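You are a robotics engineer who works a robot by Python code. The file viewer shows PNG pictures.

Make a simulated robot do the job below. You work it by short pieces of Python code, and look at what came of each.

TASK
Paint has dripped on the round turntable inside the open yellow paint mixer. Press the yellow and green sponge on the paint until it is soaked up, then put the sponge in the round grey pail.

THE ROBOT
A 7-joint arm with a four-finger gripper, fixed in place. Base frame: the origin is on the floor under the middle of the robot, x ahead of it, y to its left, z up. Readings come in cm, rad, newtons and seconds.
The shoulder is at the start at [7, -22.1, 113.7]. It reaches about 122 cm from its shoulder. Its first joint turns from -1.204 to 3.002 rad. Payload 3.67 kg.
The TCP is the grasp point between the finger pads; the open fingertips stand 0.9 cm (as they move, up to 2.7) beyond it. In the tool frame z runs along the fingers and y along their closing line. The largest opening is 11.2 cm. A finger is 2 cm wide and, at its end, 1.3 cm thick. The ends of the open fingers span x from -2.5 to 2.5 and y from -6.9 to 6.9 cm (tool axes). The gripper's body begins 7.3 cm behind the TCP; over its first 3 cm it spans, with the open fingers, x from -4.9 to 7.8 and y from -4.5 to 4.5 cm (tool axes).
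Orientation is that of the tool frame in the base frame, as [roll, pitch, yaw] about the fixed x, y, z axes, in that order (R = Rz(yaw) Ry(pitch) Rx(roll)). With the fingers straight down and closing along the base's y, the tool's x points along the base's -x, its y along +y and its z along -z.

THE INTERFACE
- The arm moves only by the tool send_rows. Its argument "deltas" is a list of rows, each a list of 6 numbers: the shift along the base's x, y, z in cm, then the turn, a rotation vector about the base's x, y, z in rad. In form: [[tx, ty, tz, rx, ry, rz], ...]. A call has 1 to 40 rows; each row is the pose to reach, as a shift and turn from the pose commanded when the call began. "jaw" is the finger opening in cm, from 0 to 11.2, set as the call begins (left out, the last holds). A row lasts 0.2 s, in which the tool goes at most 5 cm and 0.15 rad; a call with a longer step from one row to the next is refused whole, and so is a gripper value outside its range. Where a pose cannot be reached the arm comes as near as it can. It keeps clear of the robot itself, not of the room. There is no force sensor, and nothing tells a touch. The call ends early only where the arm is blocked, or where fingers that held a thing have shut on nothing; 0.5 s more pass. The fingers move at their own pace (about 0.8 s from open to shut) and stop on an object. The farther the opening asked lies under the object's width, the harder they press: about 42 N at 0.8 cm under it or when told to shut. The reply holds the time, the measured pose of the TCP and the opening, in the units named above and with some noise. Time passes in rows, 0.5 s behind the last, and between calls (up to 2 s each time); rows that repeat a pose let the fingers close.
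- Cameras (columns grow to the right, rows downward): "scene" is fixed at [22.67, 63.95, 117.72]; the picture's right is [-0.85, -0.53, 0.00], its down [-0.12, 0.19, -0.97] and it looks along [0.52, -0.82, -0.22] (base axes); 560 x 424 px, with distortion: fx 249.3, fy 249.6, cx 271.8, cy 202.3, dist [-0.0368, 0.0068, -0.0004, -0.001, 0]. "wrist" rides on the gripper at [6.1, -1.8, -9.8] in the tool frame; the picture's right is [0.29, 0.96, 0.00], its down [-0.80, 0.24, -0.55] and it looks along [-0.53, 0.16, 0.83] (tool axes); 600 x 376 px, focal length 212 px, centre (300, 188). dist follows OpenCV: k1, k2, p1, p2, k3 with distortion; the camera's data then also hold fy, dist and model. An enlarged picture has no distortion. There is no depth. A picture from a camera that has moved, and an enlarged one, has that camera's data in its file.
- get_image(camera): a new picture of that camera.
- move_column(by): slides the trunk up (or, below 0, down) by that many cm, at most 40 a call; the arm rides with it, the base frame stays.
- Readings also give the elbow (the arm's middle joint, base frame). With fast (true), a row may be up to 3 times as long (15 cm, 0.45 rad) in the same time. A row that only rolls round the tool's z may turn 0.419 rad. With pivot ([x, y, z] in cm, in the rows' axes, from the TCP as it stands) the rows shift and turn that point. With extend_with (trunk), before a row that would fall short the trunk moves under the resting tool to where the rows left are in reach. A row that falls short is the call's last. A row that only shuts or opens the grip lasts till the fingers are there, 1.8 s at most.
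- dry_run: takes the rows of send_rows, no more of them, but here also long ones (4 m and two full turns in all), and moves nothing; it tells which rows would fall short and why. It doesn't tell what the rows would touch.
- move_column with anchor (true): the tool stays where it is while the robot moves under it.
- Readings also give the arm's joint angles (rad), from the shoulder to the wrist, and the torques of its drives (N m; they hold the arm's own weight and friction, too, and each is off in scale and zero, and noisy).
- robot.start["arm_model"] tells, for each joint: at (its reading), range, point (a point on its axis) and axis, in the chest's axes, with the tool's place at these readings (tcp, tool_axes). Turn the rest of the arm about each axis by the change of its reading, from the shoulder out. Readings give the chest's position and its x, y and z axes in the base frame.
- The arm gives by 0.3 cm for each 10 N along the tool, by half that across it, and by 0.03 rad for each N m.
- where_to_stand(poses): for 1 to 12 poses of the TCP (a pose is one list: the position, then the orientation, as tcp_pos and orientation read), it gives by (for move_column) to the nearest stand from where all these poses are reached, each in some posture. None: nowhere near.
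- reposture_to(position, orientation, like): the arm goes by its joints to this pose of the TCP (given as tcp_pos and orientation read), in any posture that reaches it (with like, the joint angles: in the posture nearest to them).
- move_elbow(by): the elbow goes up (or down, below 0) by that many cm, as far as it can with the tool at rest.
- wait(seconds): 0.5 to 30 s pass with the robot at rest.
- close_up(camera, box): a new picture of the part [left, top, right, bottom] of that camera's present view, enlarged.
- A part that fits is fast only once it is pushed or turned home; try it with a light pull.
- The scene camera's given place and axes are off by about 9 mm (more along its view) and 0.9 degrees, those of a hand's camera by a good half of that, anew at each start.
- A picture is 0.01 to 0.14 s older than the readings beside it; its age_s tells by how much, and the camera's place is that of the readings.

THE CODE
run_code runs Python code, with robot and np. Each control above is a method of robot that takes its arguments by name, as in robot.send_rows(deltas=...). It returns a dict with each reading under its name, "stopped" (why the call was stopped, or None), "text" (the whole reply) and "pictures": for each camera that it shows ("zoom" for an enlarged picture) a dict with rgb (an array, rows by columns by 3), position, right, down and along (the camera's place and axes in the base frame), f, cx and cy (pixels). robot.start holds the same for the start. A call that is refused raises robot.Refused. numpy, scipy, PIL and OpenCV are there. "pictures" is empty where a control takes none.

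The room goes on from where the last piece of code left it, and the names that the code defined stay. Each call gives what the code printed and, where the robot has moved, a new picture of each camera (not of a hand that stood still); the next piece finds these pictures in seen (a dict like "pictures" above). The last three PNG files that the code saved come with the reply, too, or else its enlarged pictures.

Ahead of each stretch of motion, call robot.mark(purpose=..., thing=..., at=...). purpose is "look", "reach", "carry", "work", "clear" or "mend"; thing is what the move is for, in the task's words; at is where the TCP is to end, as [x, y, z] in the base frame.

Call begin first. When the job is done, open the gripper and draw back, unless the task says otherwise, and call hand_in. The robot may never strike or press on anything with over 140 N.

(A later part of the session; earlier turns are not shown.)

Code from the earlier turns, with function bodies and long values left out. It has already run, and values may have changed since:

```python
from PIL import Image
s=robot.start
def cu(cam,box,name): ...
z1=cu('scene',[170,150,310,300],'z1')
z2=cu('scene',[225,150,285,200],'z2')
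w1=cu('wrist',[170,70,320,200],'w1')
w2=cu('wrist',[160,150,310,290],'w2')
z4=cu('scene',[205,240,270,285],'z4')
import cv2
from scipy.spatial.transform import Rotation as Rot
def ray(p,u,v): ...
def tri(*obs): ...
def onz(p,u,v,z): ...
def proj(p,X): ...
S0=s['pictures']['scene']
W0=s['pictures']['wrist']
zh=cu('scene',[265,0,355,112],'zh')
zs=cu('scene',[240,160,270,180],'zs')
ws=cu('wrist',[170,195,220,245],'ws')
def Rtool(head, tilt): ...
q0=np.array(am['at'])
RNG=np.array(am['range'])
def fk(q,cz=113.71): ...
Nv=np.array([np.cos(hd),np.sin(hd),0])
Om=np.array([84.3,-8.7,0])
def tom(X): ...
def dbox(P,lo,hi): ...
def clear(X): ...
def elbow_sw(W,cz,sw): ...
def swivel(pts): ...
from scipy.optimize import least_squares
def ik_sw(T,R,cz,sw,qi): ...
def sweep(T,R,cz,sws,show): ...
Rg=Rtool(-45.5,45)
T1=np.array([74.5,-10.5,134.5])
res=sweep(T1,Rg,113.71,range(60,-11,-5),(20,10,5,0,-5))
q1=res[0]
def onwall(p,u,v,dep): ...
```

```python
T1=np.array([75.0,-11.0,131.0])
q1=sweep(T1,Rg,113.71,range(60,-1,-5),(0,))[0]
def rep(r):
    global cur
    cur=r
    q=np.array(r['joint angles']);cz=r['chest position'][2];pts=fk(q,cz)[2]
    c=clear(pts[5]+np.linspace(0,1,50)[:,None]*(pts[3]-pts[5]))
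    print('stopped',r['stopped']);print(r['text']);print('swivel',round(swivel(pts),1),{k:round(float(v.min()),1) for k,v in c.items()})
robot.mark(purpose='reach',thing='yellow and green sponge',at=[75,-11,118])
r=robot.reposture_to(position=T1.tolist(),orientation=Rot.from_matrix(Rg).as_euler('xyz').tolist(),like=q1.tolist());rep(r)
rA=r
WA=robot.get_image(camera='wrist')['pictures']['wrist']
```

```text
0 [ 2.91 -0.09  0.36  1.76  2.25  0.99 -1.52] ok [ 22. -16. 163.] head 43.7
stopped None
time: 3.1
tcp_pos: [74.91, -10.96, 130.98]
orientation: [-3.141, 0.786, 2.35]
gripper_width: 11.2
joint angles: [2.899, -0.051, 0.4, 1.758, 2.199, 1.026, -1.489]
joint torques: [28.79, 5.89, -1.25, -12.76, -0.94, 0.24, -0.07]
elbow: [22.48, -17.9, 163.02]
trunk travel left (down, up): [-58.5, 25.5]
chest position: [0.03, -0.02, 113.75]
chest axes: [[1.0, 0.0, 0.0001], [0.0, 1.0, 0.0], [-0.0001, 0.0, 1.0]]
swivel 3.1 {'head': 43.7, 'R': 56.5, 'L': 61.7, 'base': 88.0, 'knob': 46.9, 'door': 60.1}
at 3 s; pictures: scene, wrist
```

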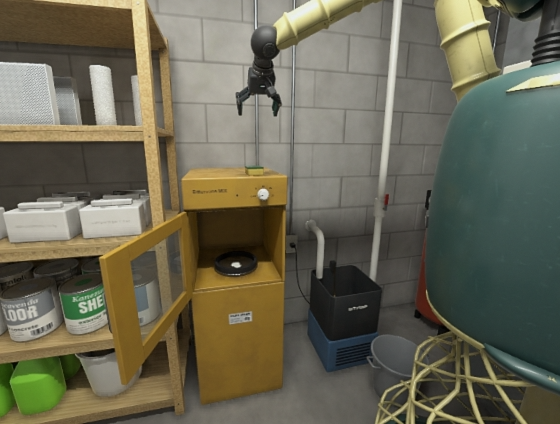

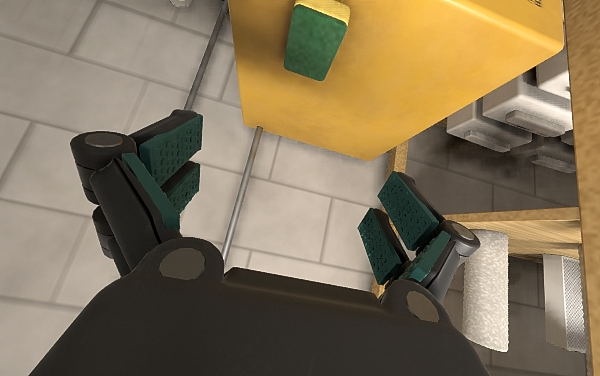

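```python
a1=cu('wrist',[260,0,380,90],'a1')
ah=robot.close_up(camera='scene',box=[215,20,305,120])['pictures']['zoom']
r=robot.move_column(by=-13);rep(r);rB=r
WB=robot.get_image(camera='wrist')['pictures']['wrist']
c=proj(WB,[83,-19,108.5]);print(c)
b1=cu('wrist',[int(c[0]-70),int(c[1]-50),int(c[0]+70),int(c[1]+45)],'b1')
b2=cu('scene',[215,100,305,190],'b2')
```

```text
a1 (376, 600, 3) {'position': array([ 65.79,  -4.23, 133.57]), 'right': array([ 0.5405,  0.8162, -0.2039]), 'down': array([0.2901, 0.0467, 0.9559]), 'along': array([ 0.7897, -0.5759, -0.2115]), 'f': 887.7, 'cx': 216.4, 'cy': 785.4, 'age_s': 0.037}
stopped None
time: 5.2
tcp_pos: [75.06, -11.09, 118.0]
orientation: [-3.141, 0.786, 2.35]
gripper_width: 11.2
joint angles: [2.899, -0.051, 0.4, 1.758, 2.201, 1.026, -1.489]
joint torques: [28.03, 5.98, -0.78, -13.17, -0.89, 0.16, -0.11]
elbow: [22.87, -18.27, 150.15]
trunk travel left (down, up): [-45.5, 38.5]
chest position: [-0.07, 0.14, 100.73]
chest axes: [[1.0, 0.0, -0.0001], [0.0, 1.0, 0.0001], [0.0001, -0.0001, 1.0]]
swivel 3.1 {'head': 32.3, 'R': 44.9, 'L': 51.3, 'base': 75.4, 'knob': 34.9, 'door': 49.4}
[298.04218125 126.09989161]
b1 (376, 600, 3) {'position': array([ 65.82,  -4.42, 120.48]), 'right': array([ 0.538 ,  0.8177, -0.2048]), 'down': array([0.2913, 0.0477, 0.9554]), 'along': array([ 0.791 , -0.5737, -0.2125]), 'f': 841.0, 'cx': 307.9, 'cy': 443.3, 'age_s': 0.02}
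b2 (420, 560, 3) {'position': array([ 22.67,  63.95, 117.72]), 'right': array([-0.8462, -0.5328,  0.    ]), 'down': array([-0.1193,  0.1894, -0.9746]), 'along': array([ 0.5193, -0.8248, -0.2238]), 'f': 1155.1, 'cx': 334.6, 'cy': 476.7, 'age_s': 0.093}
at 5 s; pictures: scene, wrist, a1.png, b1.png, b2.png
```

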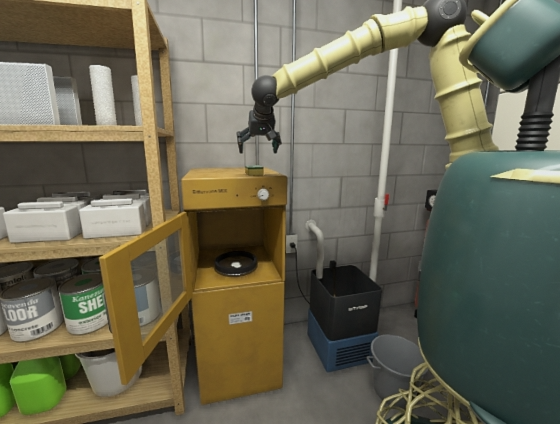

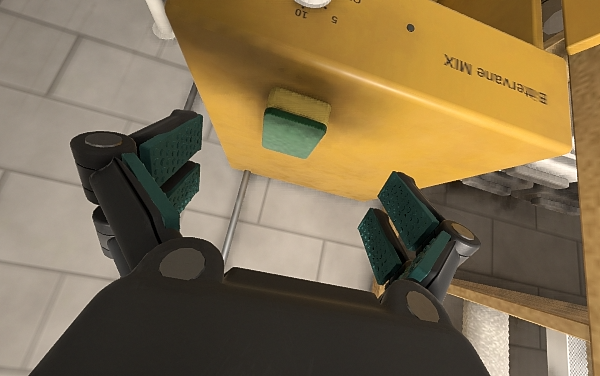

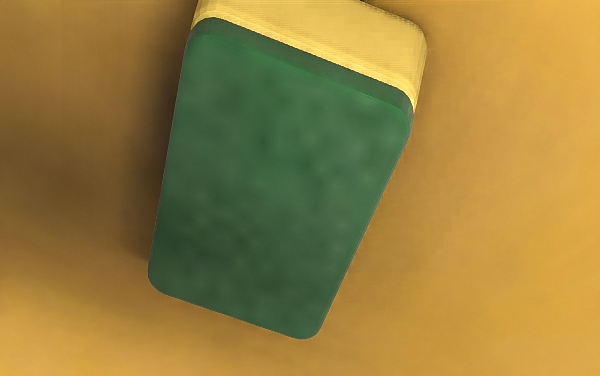

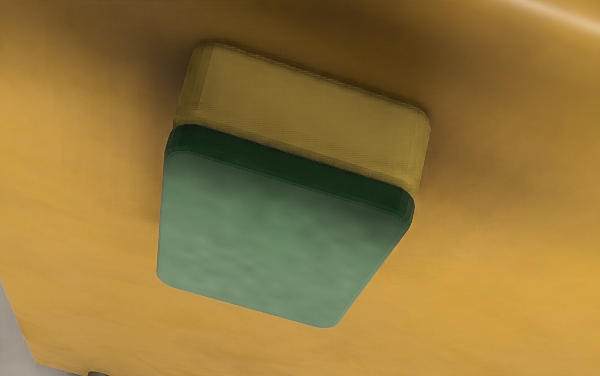

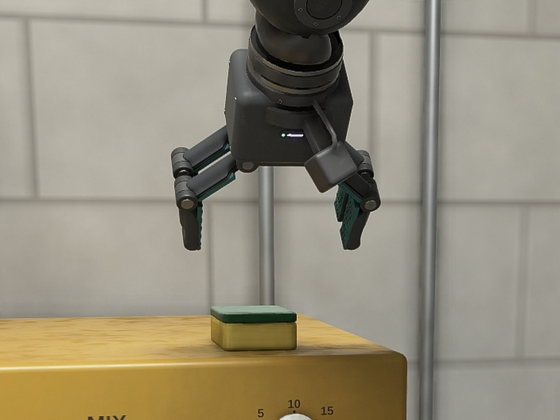

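```python
A=[(145,287),(314,344),(187,35),(415,125)];B=[(155,281),(334,332),(164,146),(413,224)];Z=[(350,143),(136,146),(404,167),(173,171)]
C=[]
for a,b,z in zip(A,B,Z):
    X,e=tri((a1,*a),(b1,*b));C.append(X);print(X,e,proj(zs,X)-z)
C=np.array(C);print(C.mean(0))
for z in(109.5,110,110.5):
  for p,Q in((a1,A),(b1,B)):
    D=np.array([onz(p,*q,z) for q in Q]);v=D[0]+D[1]-D[2]-D[3];w=D[1]+D[3]-D[0]-D[2]
    print(z,D.mean(0).round(2),np.degrees(np.arctan2(v[1],v[0])).round(1),np.degrees(np.arctan2(w[1],w[0])).round(1),np.linalg.norm(v)/2,np.linalg.norm(w)/2)
print('bottom near-left',tri((a1,424,28),(b1,428,112),(ws,368,160)))
print('lamp',tri((WB,410.5,28),(w2,322.5,148)))
print('backcorner',tri((WA,244,126),(WB,230,168),(W0,30,232)))
print('topL',tri((WA,564,48),(WB,572,152),(w2,423,332)))
def Rof(r): return Rot.from_euler('xyz',r['orientation']).as_matrix()
# finger tips check
for x in(2.5,0.5,-0.5,-2.5):
    print(x,[proj(WB,np.array(rB['tcp_pos'])+Rof(rB)@np.array([x,y,0.9])).round(1) for y in(-5.6,5.6)],[proj(b2,np.array(rB['tcp_pos'])+Rof(rB)@np.array([x,y,0.9])).round(1) for y in(-5.6,5.6)])
f1=cu('wrist',[120,95,240,215],'f1');f2=cu('wrist',[345,160,465,290],'f2')
```

```text
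[ 84.59 -25.87 109.91] [0.07, 0.07] [ 20.28046482 -25.51540265]
[ 89.18 -21.2  110.01] [0.05, 0.05] [ 18.55452824 -28.25645356]
[ 77.98 -19.22 110.01] [0.07, 0.07] [ 26.63383379 -29.29919046]
[ 82.62 -14.71 110.05] [0.09, 0.09] [ 25.19862863 -30.95963422]
[ 83.5925 -20.25   109.995 ]
109.5 [ 84.01 -20.52 109.5 ] -45.0 44.4 9.42926958995234 6.643607830087498
109.5 [ 84.38 -21.03 109.5 ] -44.8 43.2 9.570743179084898 6.823234203806881
110 [ 83.64 -20.18 110.  ] -45.0 44.4 9.238350772729946 6.50926455139135
110 [ 83.53 -20.27 110.  ] -44.8 43.3 9.13231761383713 6.518889859477612
110.5 [ 83.26 -19.84 110.5 ] -45.0 44.4 9.040360888814119 6.367850893354834
110.5 [ 82.69 -19.52 110.5 ] -44.8 43.3 8.704530429609633 6.204051095856636
bottom near-left (array([ 81.84, -14.38, 107.2 ]), [0.36, 0.2, 0.54])
lamp (array([ 76.73,  -6.75, 106.75]), [0.28, 0.28])
backcorner (array([ 97.89, -50.7 , 107.58]), [0.86, 0.08, 0.9])
topL (array([ 97.32,   5.98, 106.27]), [0.12, 0.22, 0.33])
2.5 [array([203.8, 108. ]), array([408.3, 167.8])] [array([352.1, 239.5]), array([207.9, 240.3])]
0.5 [array([201.9, 145.7]), array([390.1, 195.4])] [array([348.1, 220.7]), array([205.4, 221. ])]
-0.5 [array([201.1, 162. ]), array([382.1, 207.6])] [array([346.1, 211.4]), array([204.2, 211.5])]
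-2.5 [array([199.7, 190.5]), array([367.7, 229.3])] [array([342.1, 193.2]), array([201.8, 192.8])]
f1 (376, 600, 3) {'position': array([ 65.82,  -4.42, 120.48]), 'right': array([ 0.538 ,  0.8177, -0.2048]), 'down': array([0.2913, 0.0477, 0.9554]), 'along': array([ 0.791 , -0.5737, -0.2125]), 'f': 665.8, 'cx': 676.0, 'cy': 291.4, 'age_s': 0.02}
f2 (376, 600, 3) {'position': array([ 65.82,  -4.42, 120.48]), 'right': array([ 0.538 ,  0.8177, -0.2048]), 'down': array([0.2913, 0.0477, 0.9554]), 'along': array([ 0.791 , -0.5737, -0.2125]), 'f': 614.6, 'cx': -3.7, 'cy': 81.0, 'age_s': 0.02}
at 5 s; pictures: f1.png, f2.png
```

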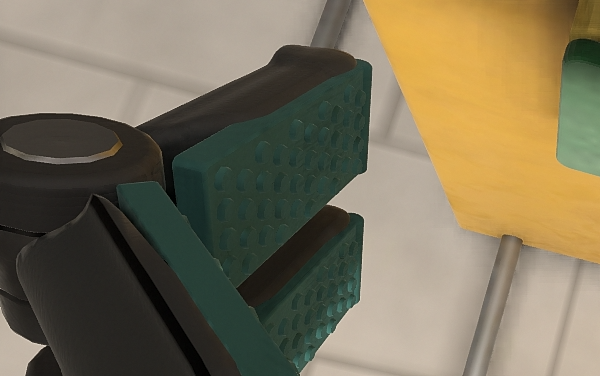

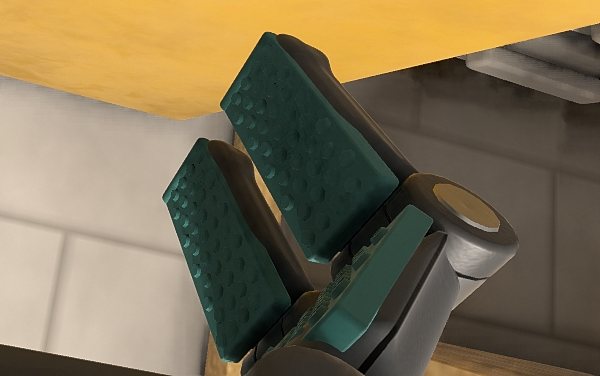

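```python
def corr(p,d):
    M=np.array([p['right'],p['down'],p['along']]).T
    M2=M@Rot.from_rotvec(d[3:]).as_matrix();o=dict(p);o['position']=np.array(p['position'])+M@d[:3]
    o['right'],o['down'],o['along']=M2.T;return o
def iss(p): return abs(p['position'][1]-63.95)<0.01
def tp(r,v): return np.array(r['tcp_pos'])+Rof(r)@np.array(v,float)
known=[(f1,rB,(2.5,-5.6,.9),(372,61)),(f1,rB,(.5,-5.6,.9),(367,171)),(f1,rB,(-.5,-5.6,.9),(364,215)),(f1,rB,(-2.5,-5.6,.9),(360,301)),
(f2,rB,(2.5,5.6,.9),(267,30)),(f2,rB,(.5,5.6,.9),(219,105)),(f2,rB,(-.5,5.6,.9),(200,137)),(f2,rB,(-2.5,5.6,.9),(161,197)),
(zh,s,(2.5,-5.6,.9),(303,399)),(zh,s,(-2.5,-5.6,.9),(245,402)),(zh,s,(-2.5,6.9,.9),(168,379)),(zh,s,(2.5,6.9,.9),(233,375)),
(b2,rB,(2.5,-5.6,.9),(346,250)),(b2,rB,(2.5,5.6,.9),(200,250))]
pts={'s%d'%i:[(a1,A[i]),(b1,B[i]),(zs,Z[i])] for i in range(4)}
pts['s3'].append((ws,(336,247)))
pts['lamp']=[(z2,(131,382)),(w2,(322.5,148)),(WB,(410.5,28))]
pts['topL']=[(WA,(564,48)),(w2,(423,332)),(z1,(118,82))]
pts['back']=[(WA,(244,126)),(WB,(230,168)),(W0,(30,232)),(z2,(368,146))]
pts['flR']=[(z1,(404,368)),(w1,(261,90))]
pts['flL']=[(z1,(151,392)),(w1,(411,325))]
pts['botR']=[(S0,(282,388)),(w1,(336,31))]
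pts['botL']=[(S0,(201,404)),(w1,(431,192))]
pts['label']=[(S0,(240,318)),(w1,(361,184))]
pts['sb']=[(zs,(181,283)),(ws,(371,166)),(b1,(431,114)),(a1,(429,32))]
def angres(p,uv,X,sig):
    o,d=ray(p,*uv);v=X-o;n=np.linalg.norm(v);return np.cross(d,v/n)/np.hypot(sig,0.1/n)
def BA():
    names=list(pts);x0=np.r_[np.zeros(12),np.concatenate([tri(*[(p,*uv) for p,uv in pts[n]])[0] for n in names])]
    def f(x):
        c=lambda p:corr(p,x[:6] if iss(p) else x[6:12]);o=[x[:6]/[.5,.5,.8,.009,.009,.009],x[6:12]/[.3,.3,.45,.005,.005,.005]]
        for p,r,v,uv in known:o.append(angres(c(p),uv,tp(r,v),.002))
        for i,n in enumerate(names):
            X=x[12+3*i:15+3*i]
            for p,uv in pts[n]:o.append(angres(c(p),uv,X,.003))
            if n.startswith('bot'):o.append([X[2]/.3])
        return np.concatenate(o)
    r=least_squares(f,x0,loss='soft_l1');print('cost',r.cost,r.x[:6].round(3),r.x[6:12].round(3))
    P={n:r.x[12+3*i:15+3*i] for i,n in enumerate(names)}
    for n in P:print(n,P[n].round(2))
    return r.x[:6],r.x[6:12],P
dS,dW,P=BA()
cc=lambda p:corr(p,dS if iss(p) else dW)
print(np.mean([P['s%d'%i] for i in range(4)],0))
for p,r,v,uv in known:print((proj(cc(p),tp(r,v))-uv).round(1),end=' ')
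```

```text
cost 11.643106690720739 [ 0.354 -0.377 -0.993  0.004  0.004 -0.005] [ 0.515  0.023 -0.916  0.005 -0.003 -0.006]
s0 [ 83.81 -24.87 110.07]
s1 [ 88.38 -20.25 110.11]
s2 [ 77.3  -18.28 110.16]
s3 [ 81.86 -13.75 110.17]
lamp [ 81.99  -7.22 100.  ]
topL [ 96.23   6.46 106.65]
back [ 98.84 -52.13 106.96]
flR [ 69.64 -22.6   60.04]
flL [97.25  3.91 60.53]
botR [ 7.008e+01 -2.348e+01 -5.000e-02]
botL [97.77  4.45 -0.  ]
label [83.8  -9.08 44.5 ]
sb [ 81.75 -13.87 107.04]
[ 82.83856969 -19.28856392 110.12849436]
[1.2 1.5] [ 0.5 -1.6] [1.  1.2] [ 0.6 -1.9] [-1.4  0.5] [ 0.4 -0.3] [-1.1  0.7] [0.9 0. ] [-1.  -1.9] [ 0.3 -0.2] [ 2.1 -0.5] [ 0.2 -3.1] [-2.6  2.1] [0.7 2.3]
at 5 s; pictures: none, as the robot has not moved
```

```python
from scipy.interpolate import CubicSpline,PchipInterpolator
cmdP=np.array([75.0,-11.0,118.0]);cmdR=Rg.copy()
def mkrows(wps,n):
    # wps: list of (pos,R) ; smooth path with ease in/out
    Ps=np.array([cmdP]+[np.array(w[0],float) for w in wps]);Vs=np.array([np.zeros(3)]+[Rot.from_matrix(w[1]@cmdR.T).as_rotvec() for w in wps])
    d=np.r_[0,np.cumsum(np.maximum(np.linalg.norm(np.diff(Ps,axis=0),axis=1),33*np.linalg.norm(np.diff(Vs,axis=0),axis=1)))]
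    sp=PchipInterpolator(d/d[-1],np.c_[Ps-cmdP,Vs])
    v=np.minimum(1,np.minimum(np.arange(n)+.6,np.arange(n)[::-1]+.5)/2.5);u=np.cumsum(v)/v.sum()
    return sp(u)
def go(wps,n,jaw=None,**kw):
    global cmdP,cmdR
    rows=mkrows(wps,n);d=robot.dry_run(deltas=rows.tolist())
    if 'every row' not in d['text']: print(d['text']);return None
    if jaw is not None: kw['jaw']=jaw
    r=robot.send_rows(deltas=rows.tolist(),**kw);rep(r)
    if r['stopped'] is None: cmdP=np.array(wps[-1][0],float);cmdR=wps[-1][1].copy()
    else: cmdP=np.array(r['tcp_pos']);cmdR=Rof(r)
    return r
G=np.array([82.9,-19.35,111.15]);Rg2=Rtool(-45.2,45)
robot.mark(purpose='reach',thing='yellow and green sponge',at=G.tolist())
rC=go([(G,Rg2)],7,jaw=9.0)
c1=cu('scene',[225,135,295,190],'c1');c2=cu('wrist',[180,70,420,250],'c2')
```

```text
stopped None
time: 7.0
tcp_pos: [82.98, -19.4, 111.15]
orientation: [-3.14, 0.786, 2.348]
gripper_width: 9.0
joint angles: [2.745, -0.003, 0.269, 1.703, 2.084, 0.894, -1.482]
joint torques: [34.64, 1.03, -0.48, -12.5, -0.82, 0.28, -0.09]
elbow: [30.02, -20.91, 147.39]
joints allow a turn about the tool's z of: [1.571, -1.571]
trunk travel left (down, up): [-45.5, 38.5]
chest position: [-0.07, 0.14, 100.68]
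chest axes: [[1.0, 0.0, -0.0001], [0.0, 1.0, 0.0001], [0.0001, -0.0001, 1.0]]
swivel 6.2 {'head': 21.0, 'R': 34.6, 'L': 42.7, 'base': 66.5, 'knob': 24.7, 'door': 42.0}
c1 (420, 560, 3) {'position': array([ 22.67,  63.95, 117.72]), 'right': array([-0.8462, -0.5328,  0.    ]), 'down': array([-0.1193,  0.1894, -0.9746]), 'along': array([ 0.5193, -0.8248, -0.2238]), 'f': 1897.2, 'cx': 369.9, 'cy': 513.2, 'age_s': 0.093}
c2 (376, 600, 3) {'position': array([ 73.86, -12.8 , 113.74]), 'right': array([ 0.5381,  0.8182, -0.2024]), 'down': array([0.2923, 0.0441, 0.9553]), 'along': array([ 0.7906, -0.5733, -0.2153]), 'f': 443.9, 'cx': 300.0, 'cy': 246.5, 'age_s': 0.02}
at 7 s; pictures: scene, wrist, c1.png, c2.png
```

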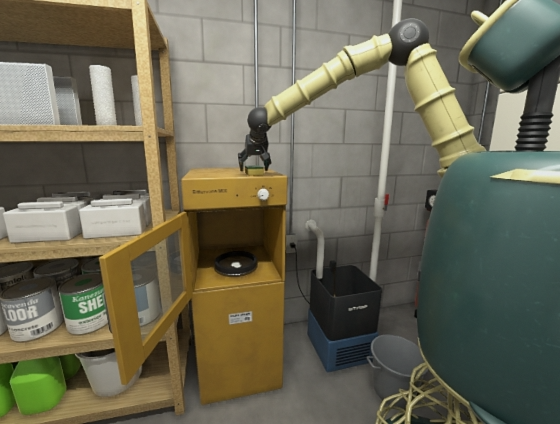

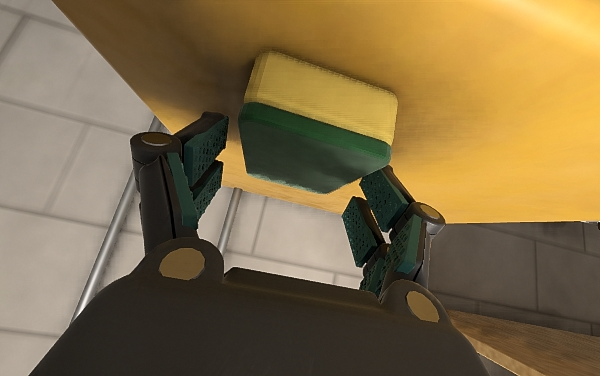

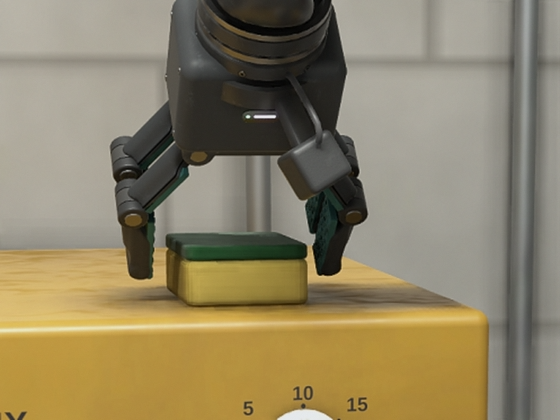

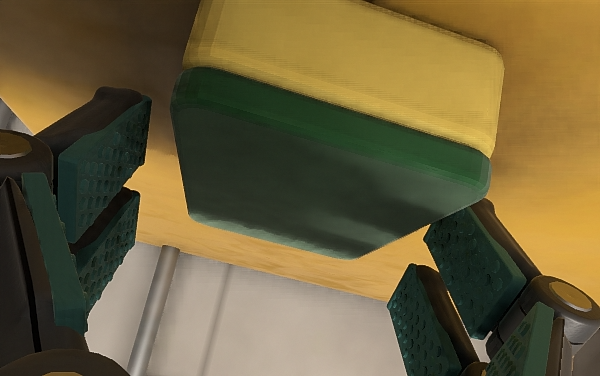

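```python
r=robot.send_rows(deltas=[[0]*6],jaw=5.7);rep(r);rD=r
d1=cu('scene',[225,135,295,190],'d1');d2=cu('wrist',[190,35,430,250],'d2')
```

```text
stopped None
time: 7.8
tcp_pos: [82.95, -19.36, 111.16]
orientation: [-3.139, 0.786, 2.356]
gripper_width: 5.76
joint angles: [2.745, -0.002, 0.271, 1.705, 2.08, 0.89, -1.485]
joint torques: [33.66, 1.07, -0.47, -12.23, -0.65, 0.24, -0.07]
elbow: [30.15, -20.95, 147.36]
joints allow a turn about the tool's z of: [1.571, -1.571]
trunk travel left (down, up): [-45.5, 38.5]
chest position: [-0.08, 0.13, 100.68]
chest axes: [[1.0, 0.0, 0.0001], [0.0, 1.0, 0.0002], [-0.0001, -0.0002, 1.0]]
swivel 6.3 {'head': 20.9, 'R': 34.5, 'L': 42.7, 'base': 66.4, 'knob': 24.7, 'door': 42.0}
d1 (420, 560, 3) {'position': array([ 22.67,  63.95, 117.72]), 'right': array([-0.8462, -0.5328,  0.    ]), 'down': array([-0.1193,  0.1894, -0.9746]), 'along': array([ 0.5193, -0.8248, -0.2238]), 'f': 1897.2, 'cx': 369.9, 'cy': 513.2, 'age_s': 0.093}
d2 (376, 600, 3) {'position': array([ 73.69, -12.74, 113.71]), 'right': array([ 0.5346,  0.8201, -0.2041]), 'down': array([0.2925, 0.0471, 0.9551]), 'along': array([ 0.7929, -0.5703, -0.2147]), 'f': 371.6, 'cx': 282.5, 'cy': 267.6, 'age_s': 0.02}
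at 8 s; pictures: scene, wrist, d1.png, d2.png
```

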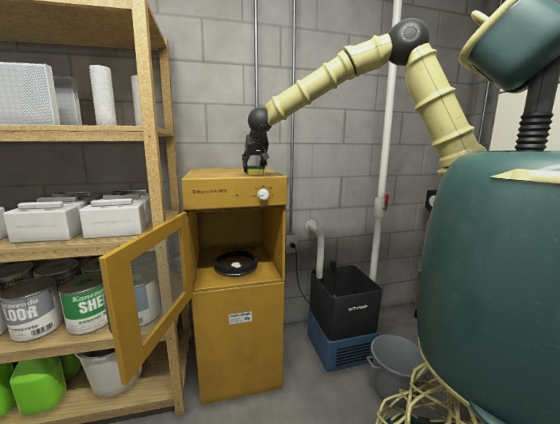

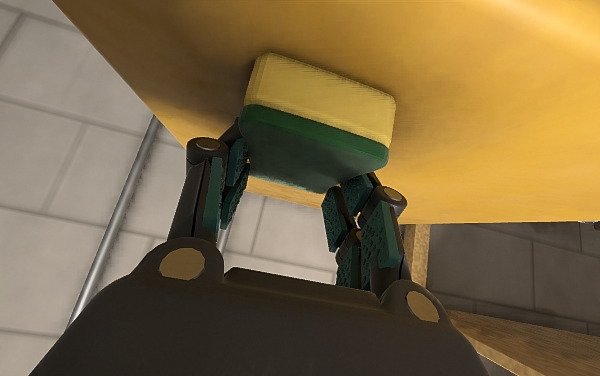

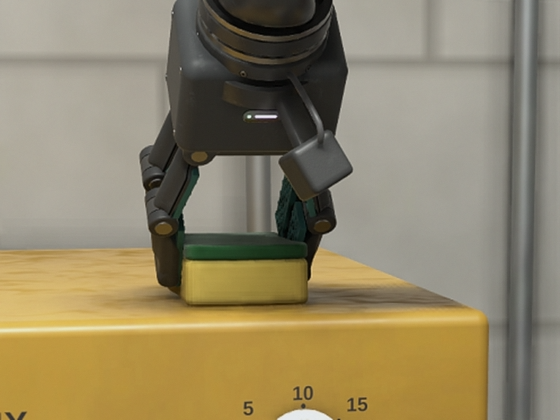

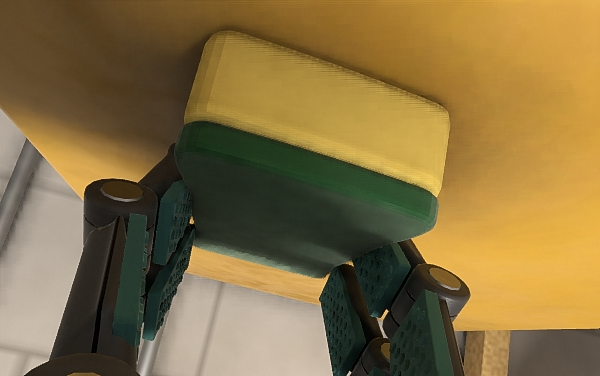

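```python
Om=np.array([83.6,-9.2,0]);hd=np.radians(-45.5);Nv=np.array([np.cos(hd),np.sin(hd),0]);Lv=np.array([-np.sin(hd),np.cos(hd),0])
def frm(d,l,z): return Om+d*Nv+l*Lv+[0,0,z]
print(tom(G))
robot.mark(purpose='carry',thing='yellow and green sponge',at=frm(-12,0,73.5).round(1).tolist())
rE=go([(frm(5.5,-7.6,113.3),Rg2),(frm(-2,-5,114),Rg2),(frm(-12,0,113.5),Rg2)],10,jaw=5.2)
e1=cu('scene',[195,125,285,195],'e1')
```

```text
[[  6.74885557  -7.61350435 111.15      ]]
stopped None
time: 10.3
tcp_pos: [75.24, -0.62, 113.5]
orientation: [-3.139, 0.786, 2.356]
gripper_width: 5.22
joint angles: [2.787, -0.101, 0.564, 1.696, 2.142, 1.129, -1.325]
joint torques: [31.48, 11.21, -0.46, -12.44, -0.89, 0.46, -0.11]
elbow: [27.85, -14.84, 147.74]
joints allow a turn about the tool's z of: [1.047, -1.745]
trunk travel left (down, up): [-45.5, 38.5]
chest position: [-0.12, -0.07, 100.78]
chest axes: [[1.0, 0.0, -0.0001], [0.0, 1.0, 0.0002], [0.0001, -0.0002, 1.0]]
swivel 6.6 {'head': 33.8, 'R': 47.7, 'L': 47.8, 'base': 73.7, 'knob': 36.0, 'door': 43.1}
e1 (420, 560, 3) {'position': array([ 22.67,  63.95, 117.72]), 'right': array([-0.8462, -0.5328,  0.    ]), 'down': array([-0.1193,  0.1894, -0.9746]), 'along': array([ 0.5193, -0.8248, -0.2238]), 'f': 1487.6, 'cx': 470.8, 'cy': 463.4, 'age_s': 0.117}
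at 10 s; pictures: scene, wrist, e1.png
```

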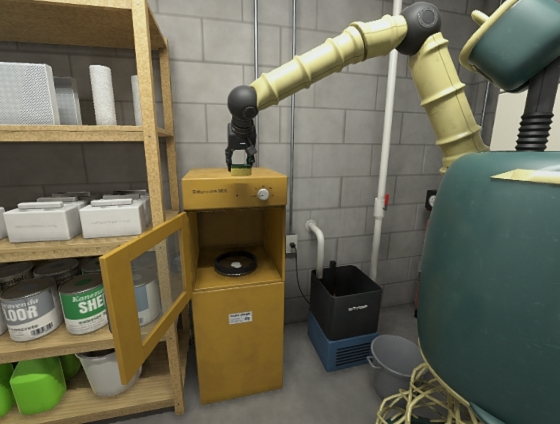

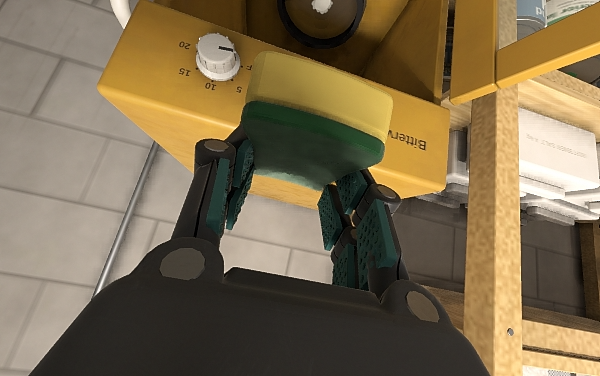

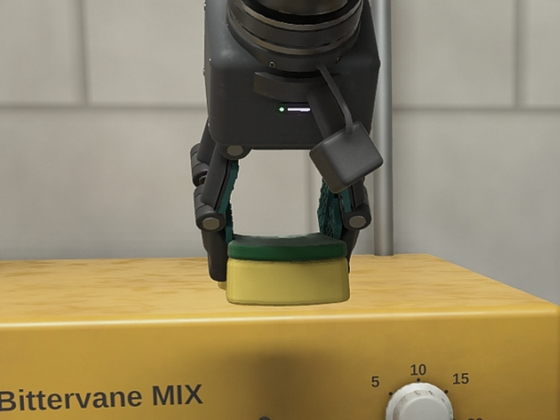

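```python
WE=robot.get_image(camera='wrist')['pictures']['wrist']
e2=cu('wrist',[265,0,380,60],'e2')
r=robot.move_column(by=-40);rep(r);rF=r;cmdP=cmdP+[0,0,-40]
WF=robot.get_image(camera='wrist')['pictures']['wrist']
g1=cu('scene',[170,170,350,310],'g1')
```

```text
e2 (376, 600, 3) {'position': array([ 65.92,   5.87, 116.05]), 'right': array([ 0.5345,  0.8203, -0.2036]), 'down': array([0.2906, 0.0479, 0.9556]), 'along': array([ 0.7936, -0.5699, -0.2127]), 'f': 1108.7, 'cx': 182.6, 'cy': 980.9, 'age_s': 0.044}
stopped None
time: 15.6
tcp_pos: [75.18, -0.78, 73.5]
orientation: [-3.14, 0.787, 2.357]
gripper_width: 5.22
joint angles: [2.786, -0.101, 0.564, 1.695, 2.142, 1.131, -1.325]
joint torques: [32.62, 11.56, -0.15, -13.03, -0.9, 0.49, -0.12]
elbow: [28.14, -14.84, 107.87]
trunk travel left (down, up): [-5.5, 78.5]
chest position: [-0.03, -0.05, 60.68]
chest axes: [[1.0, 0.0, -0.0002], [0.0, 1.0, 0.0002], [0.0002, -0.0002, 1.0]]
swivel 6.6 {'head': 25.8, 'R': 30.2, 'L': 33.2, 'base': 39.4, 'knob': 24.5, 'door': 26.1}
g1 (420, 560, 3) {'position': array([ 22.67,  63.95, 117.72]), 'right': array([-0.8462, -0.5328,  0.    ]), 'down': array([-0.1193,  0.1894, -0.9746]), 'along': array([ 0.5193, -0.8248, -0.2238]), 'f': 741.0, 'cx': 315.1, 'cy': 96.3, 'age_s': 0.083}
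at 16 s; pictures: scene, wrist, e2.png, g1.png
```

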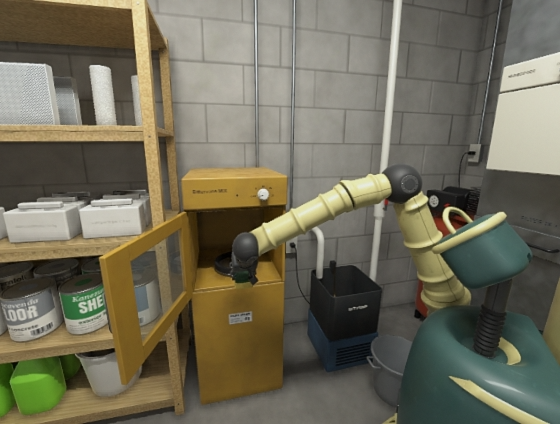

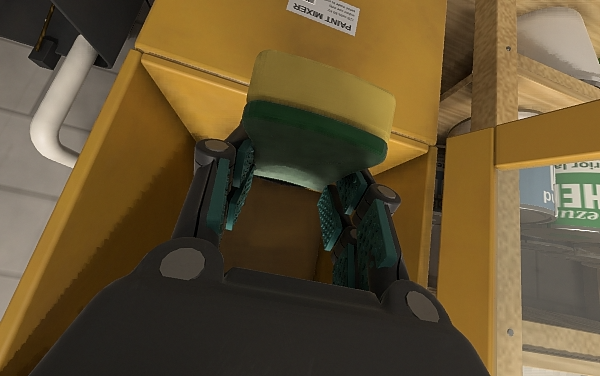

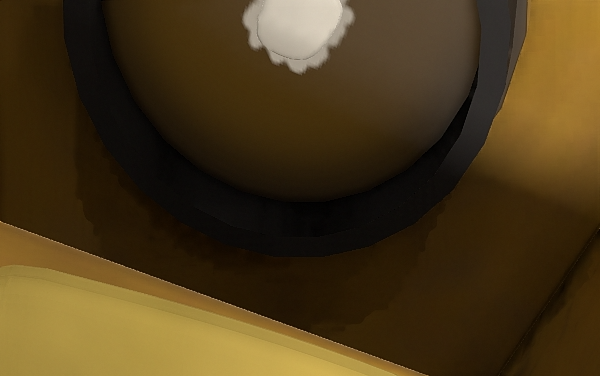

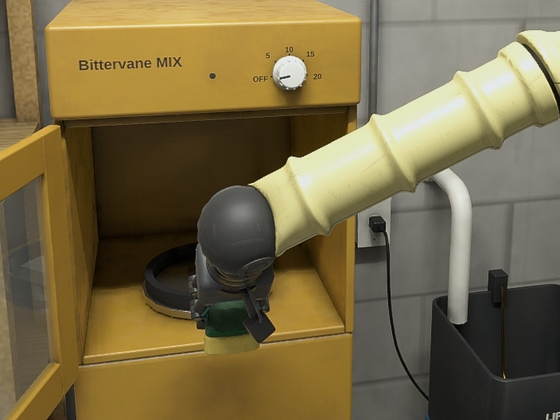

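```python
def gam(p,g=0.55,k=2):
    return cv2.resize((255*(p['rgb']/255.)**g).astype(np.uint8),None,fx=k,fy=k,interpolation=cv2.INTER_CUBIC)
Image.fromarray(gam(z4)).save('t1.png');Image.fromarray(gam(e2)).save('t2.png');Image.fromarray(gam(w1,0.8,4)[760:1440,680:1400]).save('t3.png')
```

```text
at 16 s; pictures: t1.png, t2.png, t3.png
```

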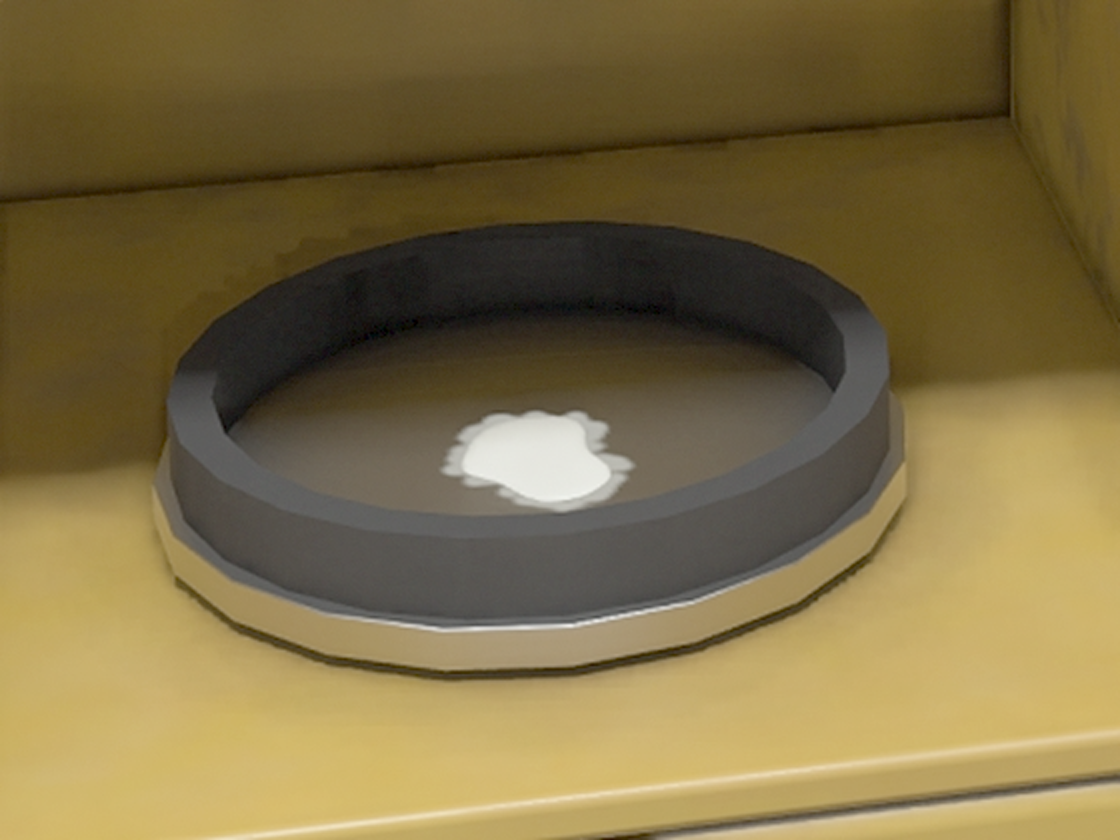

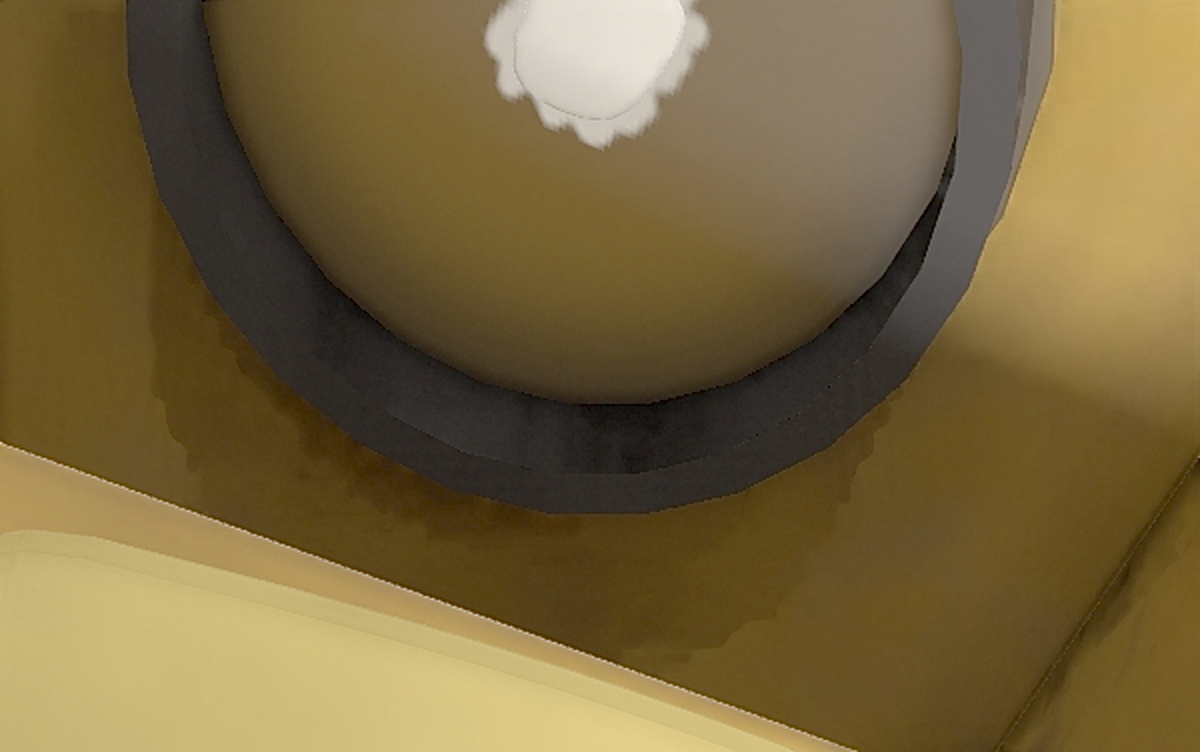

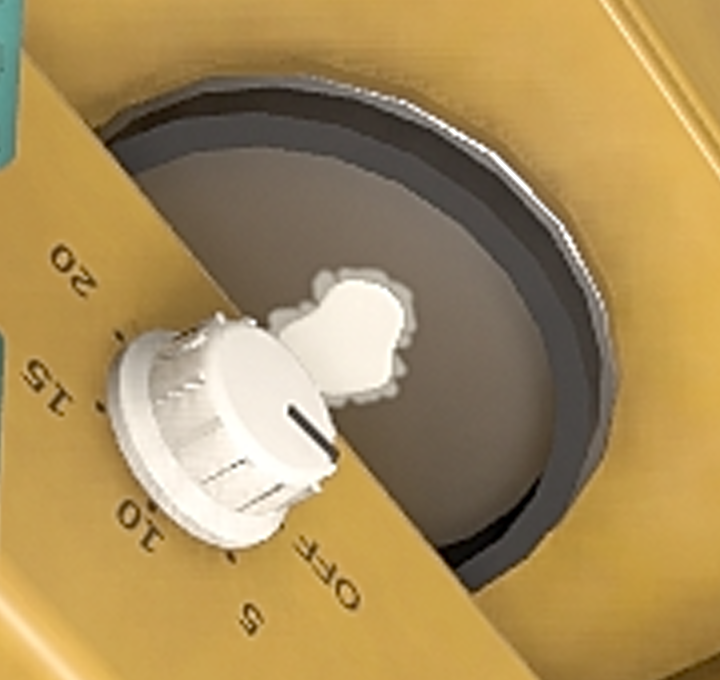

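```python
Image.fromarray(gam(WE,0.8,2)).save('t4.png');Image.fromarray(gam(WF,0.7,2)).save('t5.png');Image.fromarray(gam(z1,0.7,2)).save('t6.png')
```

```text
at 16 s; pictures: t4.png, t5.png, t6.png
```

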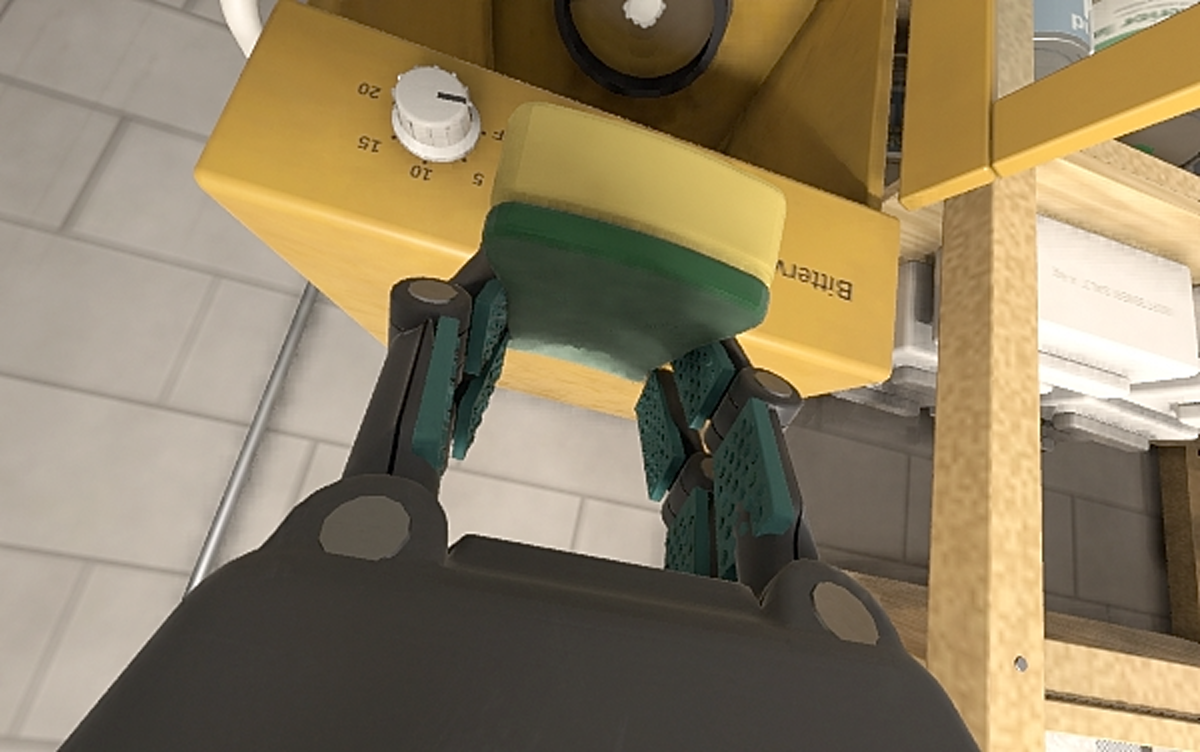

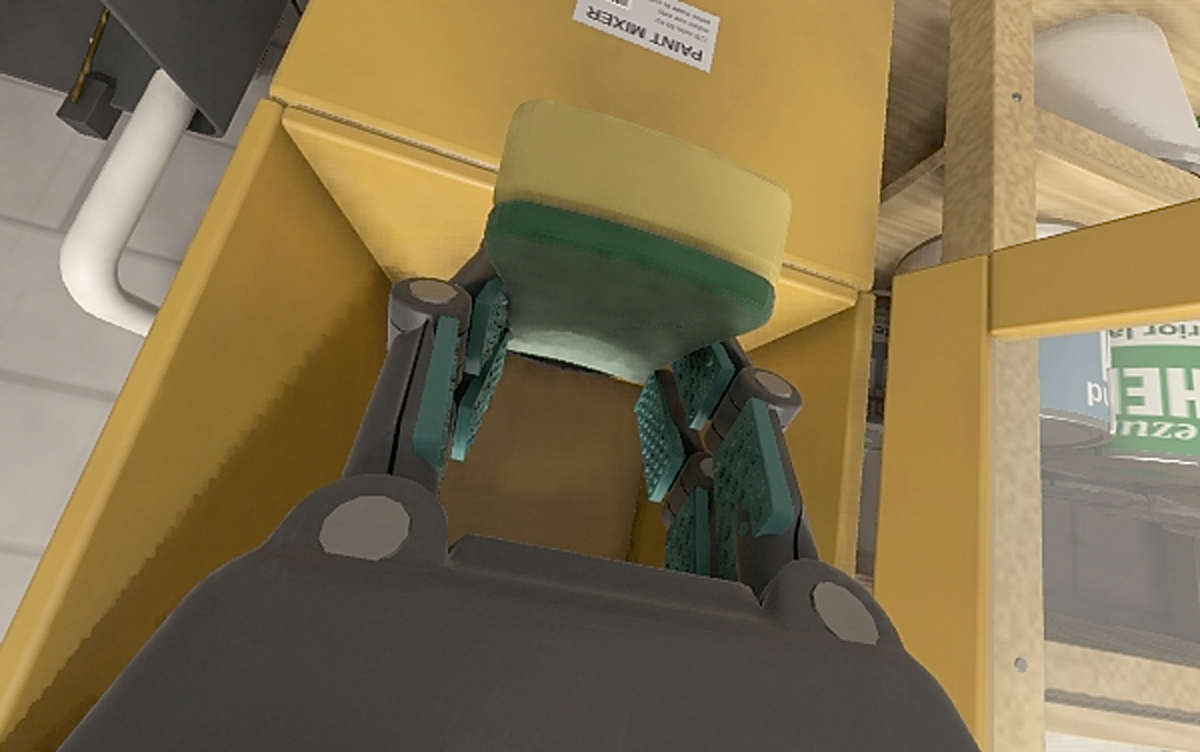

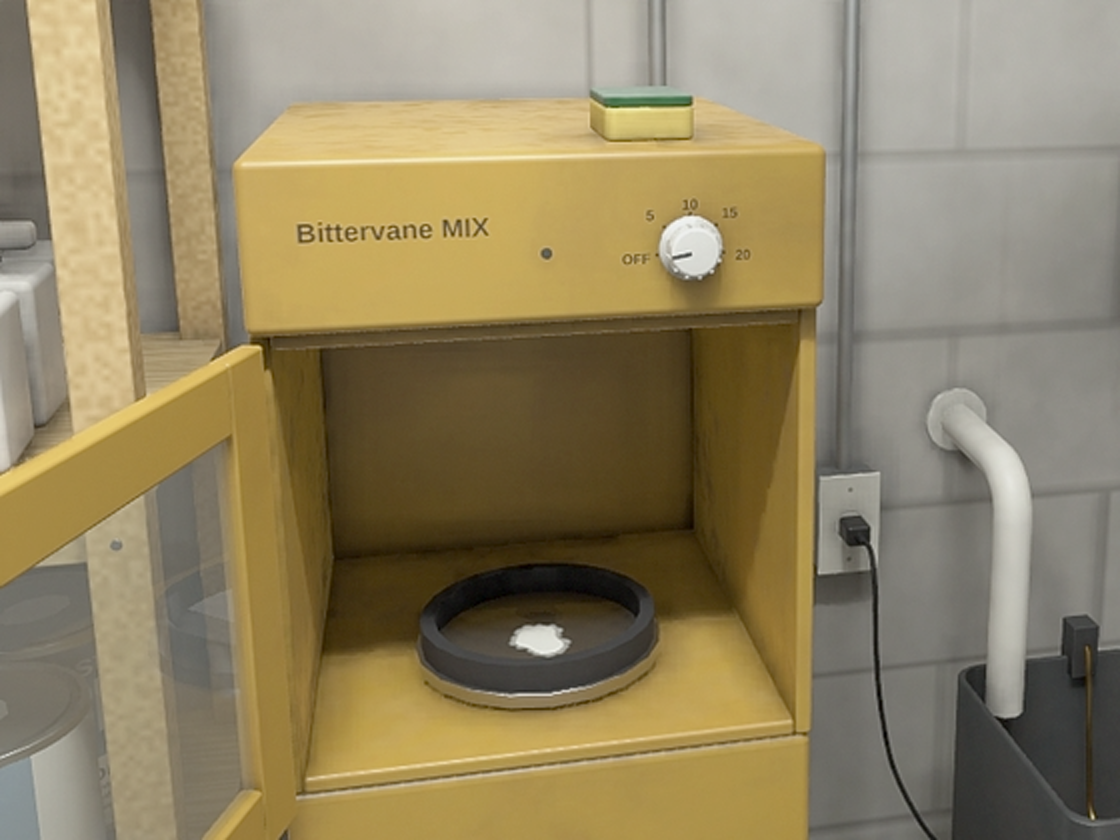

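```python
h=lambda u,v:(u/2,v/2)
pts['flR']=[(z1,h(808,733)),(WF,h(268,96))]
pts['flRin']=[(z1,h(792,722)),(WF,h(283,121)),(w1,(263,99))]
pts['flL']=[(z1,h(305,780)),(w1,(411,325)),(WF,h(858,305))]
pts['topR']=[(z1,h(825,151)),(WE,h(193,178))]
pts['topL']=[(WA,(564,48)),(w2,(423,332)),(z1,h(234,164)),(WE,h(892,378))]
pts['headL']=[(z1,h(247,337)),(WE,h(899,218)),(w2,(432,244))]
pts['n10']=[(z2,(348,307)),(WE,h(421,173)),(WB,(301,14)),(w1,(205,321))]
pts['n20']=[(z2,(428,383)),(WE,h(369,90)),(w1,(188,257.5))]
pts['screw']=[(WE,h(1020,663)),(WF,h(1020,664))];del pts['screw']
pts['screw2']=[(z1,h(116,545)),(WF,h(1020,664))]
pts['knob']=[(z2,(351,382)),(WE,h(434,95)),(w1,(241,291))]
dS,dW,P=BA()
for n in P:print(n,tom(P[n]).round(1))
w=lambda u,v:((u+680)/4,(v+760)/4)
obs=[]
for uv in[(167,410),(210,325),(320,263),(480,224),(590,221),(690,231),(820,272),(888,345),(868,425),(735,497),(540,537),(350,529),(210,475)]:obs.append((z4,h(*uv),'to'))
for uv in[(213,400),(260,468),(380,508),(540,515),(715,480),(825,410),(845,350)]:obs.append((z4,h(*uv),'ti'))
for uv in[(260,398),(340,350),(450,320),(580,310),(700,322),(800,362)]:obs.append((z4,h(*uv),'bi'))
for uv in[(127,60),(160,195),(290,388),(450,492),(600,514),(745,490),(905,380),(967,292)]:obs.append((e2,h(*uv),'to'))
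for uv in[(208,30),(260,185),(400,342),(560,402),(740,380),(885,277)]:obs.append((e2,h(*uv),'bi'))
for uv in[(961,60),(600,473),(920,270)]:obs.append((e2,h(*uv),'ti'))
for uv in[(200,153),(310,150),(430,205),(520,300),(555,400),(540,480)]:obs.append((w1,w(*uv),'ti'))
for uv in[(180,120),(300,115),(440,170),(550,280),(590,390)]:obs.append((w1,w(*uv),'to'))
def onz2(p,u,v,z):
    o,d=ray(p,u,v);return (o+d*(z-o[2])/d[2])
def f(x):
    return [np.linalg.norm(onz2(cc(p),*uv,x[2] if k[0]=='t' else x[3])[:2]-x[:2])-(x[4] if k[1]=='o' else x[5]) for p,uv,k in obs]
r=least_squares(f,[95,-20,65,62.5,10,8.7]);tt=r.x;print(tt.round(2),np.abs(r.fun).max(),tom([*tt[:2],0]))
for p,L,ff in((z4,[(441,468),(465,430),(495,413),(540,410),(580,411),(608,428),(634,465),(615,492),(565,511),(520,503),(470,486)],h),(e2,[(484,40),(510,98),(600,148),(655,120),(709,35)],h),(w1,[(270,315),(320,275),(380,270),(415,320),(405,370),(360,405)],w)):
    Q=tom(np.array([onz2(cc(p),*ff(*uv),tt[3]) for uv in L]));print(Q[:,:2].round(1).tolist())
```

```text
cost 14.28146874553592 [ 0.29  -0.364 -1.183  0.004  0.005 -0.003] [ 0.498 -0.004 -0.917  0.003 -0.002 -0.005]
s0 [ 83.88 -24.89 110.07]
s1 [ 88.44 -20.26 110.12]
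s2 [ 77.35 -18.29 110.14]
s3 [ 81.91 -13.75 110.16]
lamp [82.06 -7.2  99.98]
topL [ 96.36   6.54 106.67]
back [ 98.95 -52.19 106.95]
flR [ 69.96 -23.28  59.51]
flL [96.92  4.4  61.19]
botR [ 7.02e+01 -2.32e+01 -6.00e-02]
botL [ 9.794e+01  4.700e+00 -1.000e-02]
label [83.94 -8.94 44.4 ]
sb [ 81.8  -13.86 107.03]
flRin [ 70.68 -21.85  61.02]
topR [ 68.38 -21.62 106.64]
headL [96.49  6.44 95.1 ]
n10 [ 74.92 -14.15 103.16]
n20 [ 72.24 -16.8   99.44]
screw2 [102.46  13.53  81.39]
knob [ 73.58 -12.57 100.1 ]
s0 [[ 11.4 -10.8 110.1]]
s1 [[ 11.3  -4.3 110.1]]
s2 [[  2.1 -10.8 110.1]]
s3 [[  2.1  -4.4 110.2]]
lamp [[ -2.5   0.3 100. ]]
topL [[ -2.3  20.1 106.7]]
back [[ 41.4 -19.2 107. ]]
flR [[  0.5 -19.6  59.5]]
flL [[-0.4 19.  61.2]]
botR [[  0.6 -19.4  -0.1]]
botL [[ 0.1 20.  -0. ]]
label [[ 0.1  0.4 44.4]]
sb [[  2.1  -4.6 107. ]]
flRin [[ -0.  -18.1  61. ]]
topR [[ -1.8 -19.6 106.6]]
headL [[-2.1 20.2 95.1]]
n10 [[ -2.6  -9.7 103.2]]
n20 [[ -2.5 -13.4  99.4]]
screw2 [[-3.  29.4 81.4]]
knob [[ -4.6  -9.5 100.1]]
[ 95.11 -20.25  65.02  62.71  10.04   8.8 ] 0.23379468890906452 [[15.94298124  0.46403676  0.        ]]
[[15.0, 3.1], [17.2, 2.3], [18.1, 1.4], [18.0, 0.1], [17.7, -1.0], [16.5, -1.7], [14.0, -2.2], [12.6, -1.5], [11.7, -0.1], [12.5, 1.1], [13.7, 2.4]]
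[[16.6, -1.7], [17.6, -0.7], [17.9, 1.6], [16.8, 2.6], [14.6, 3.1]]
[[16.6, -1.5], [14.1, -1.9], [12.1, -1.1], [12.2, 1.1], [13.7, 2.5], [16.0, 2.9]]
at 16 s; pictures: none, as the robot has not moved
```

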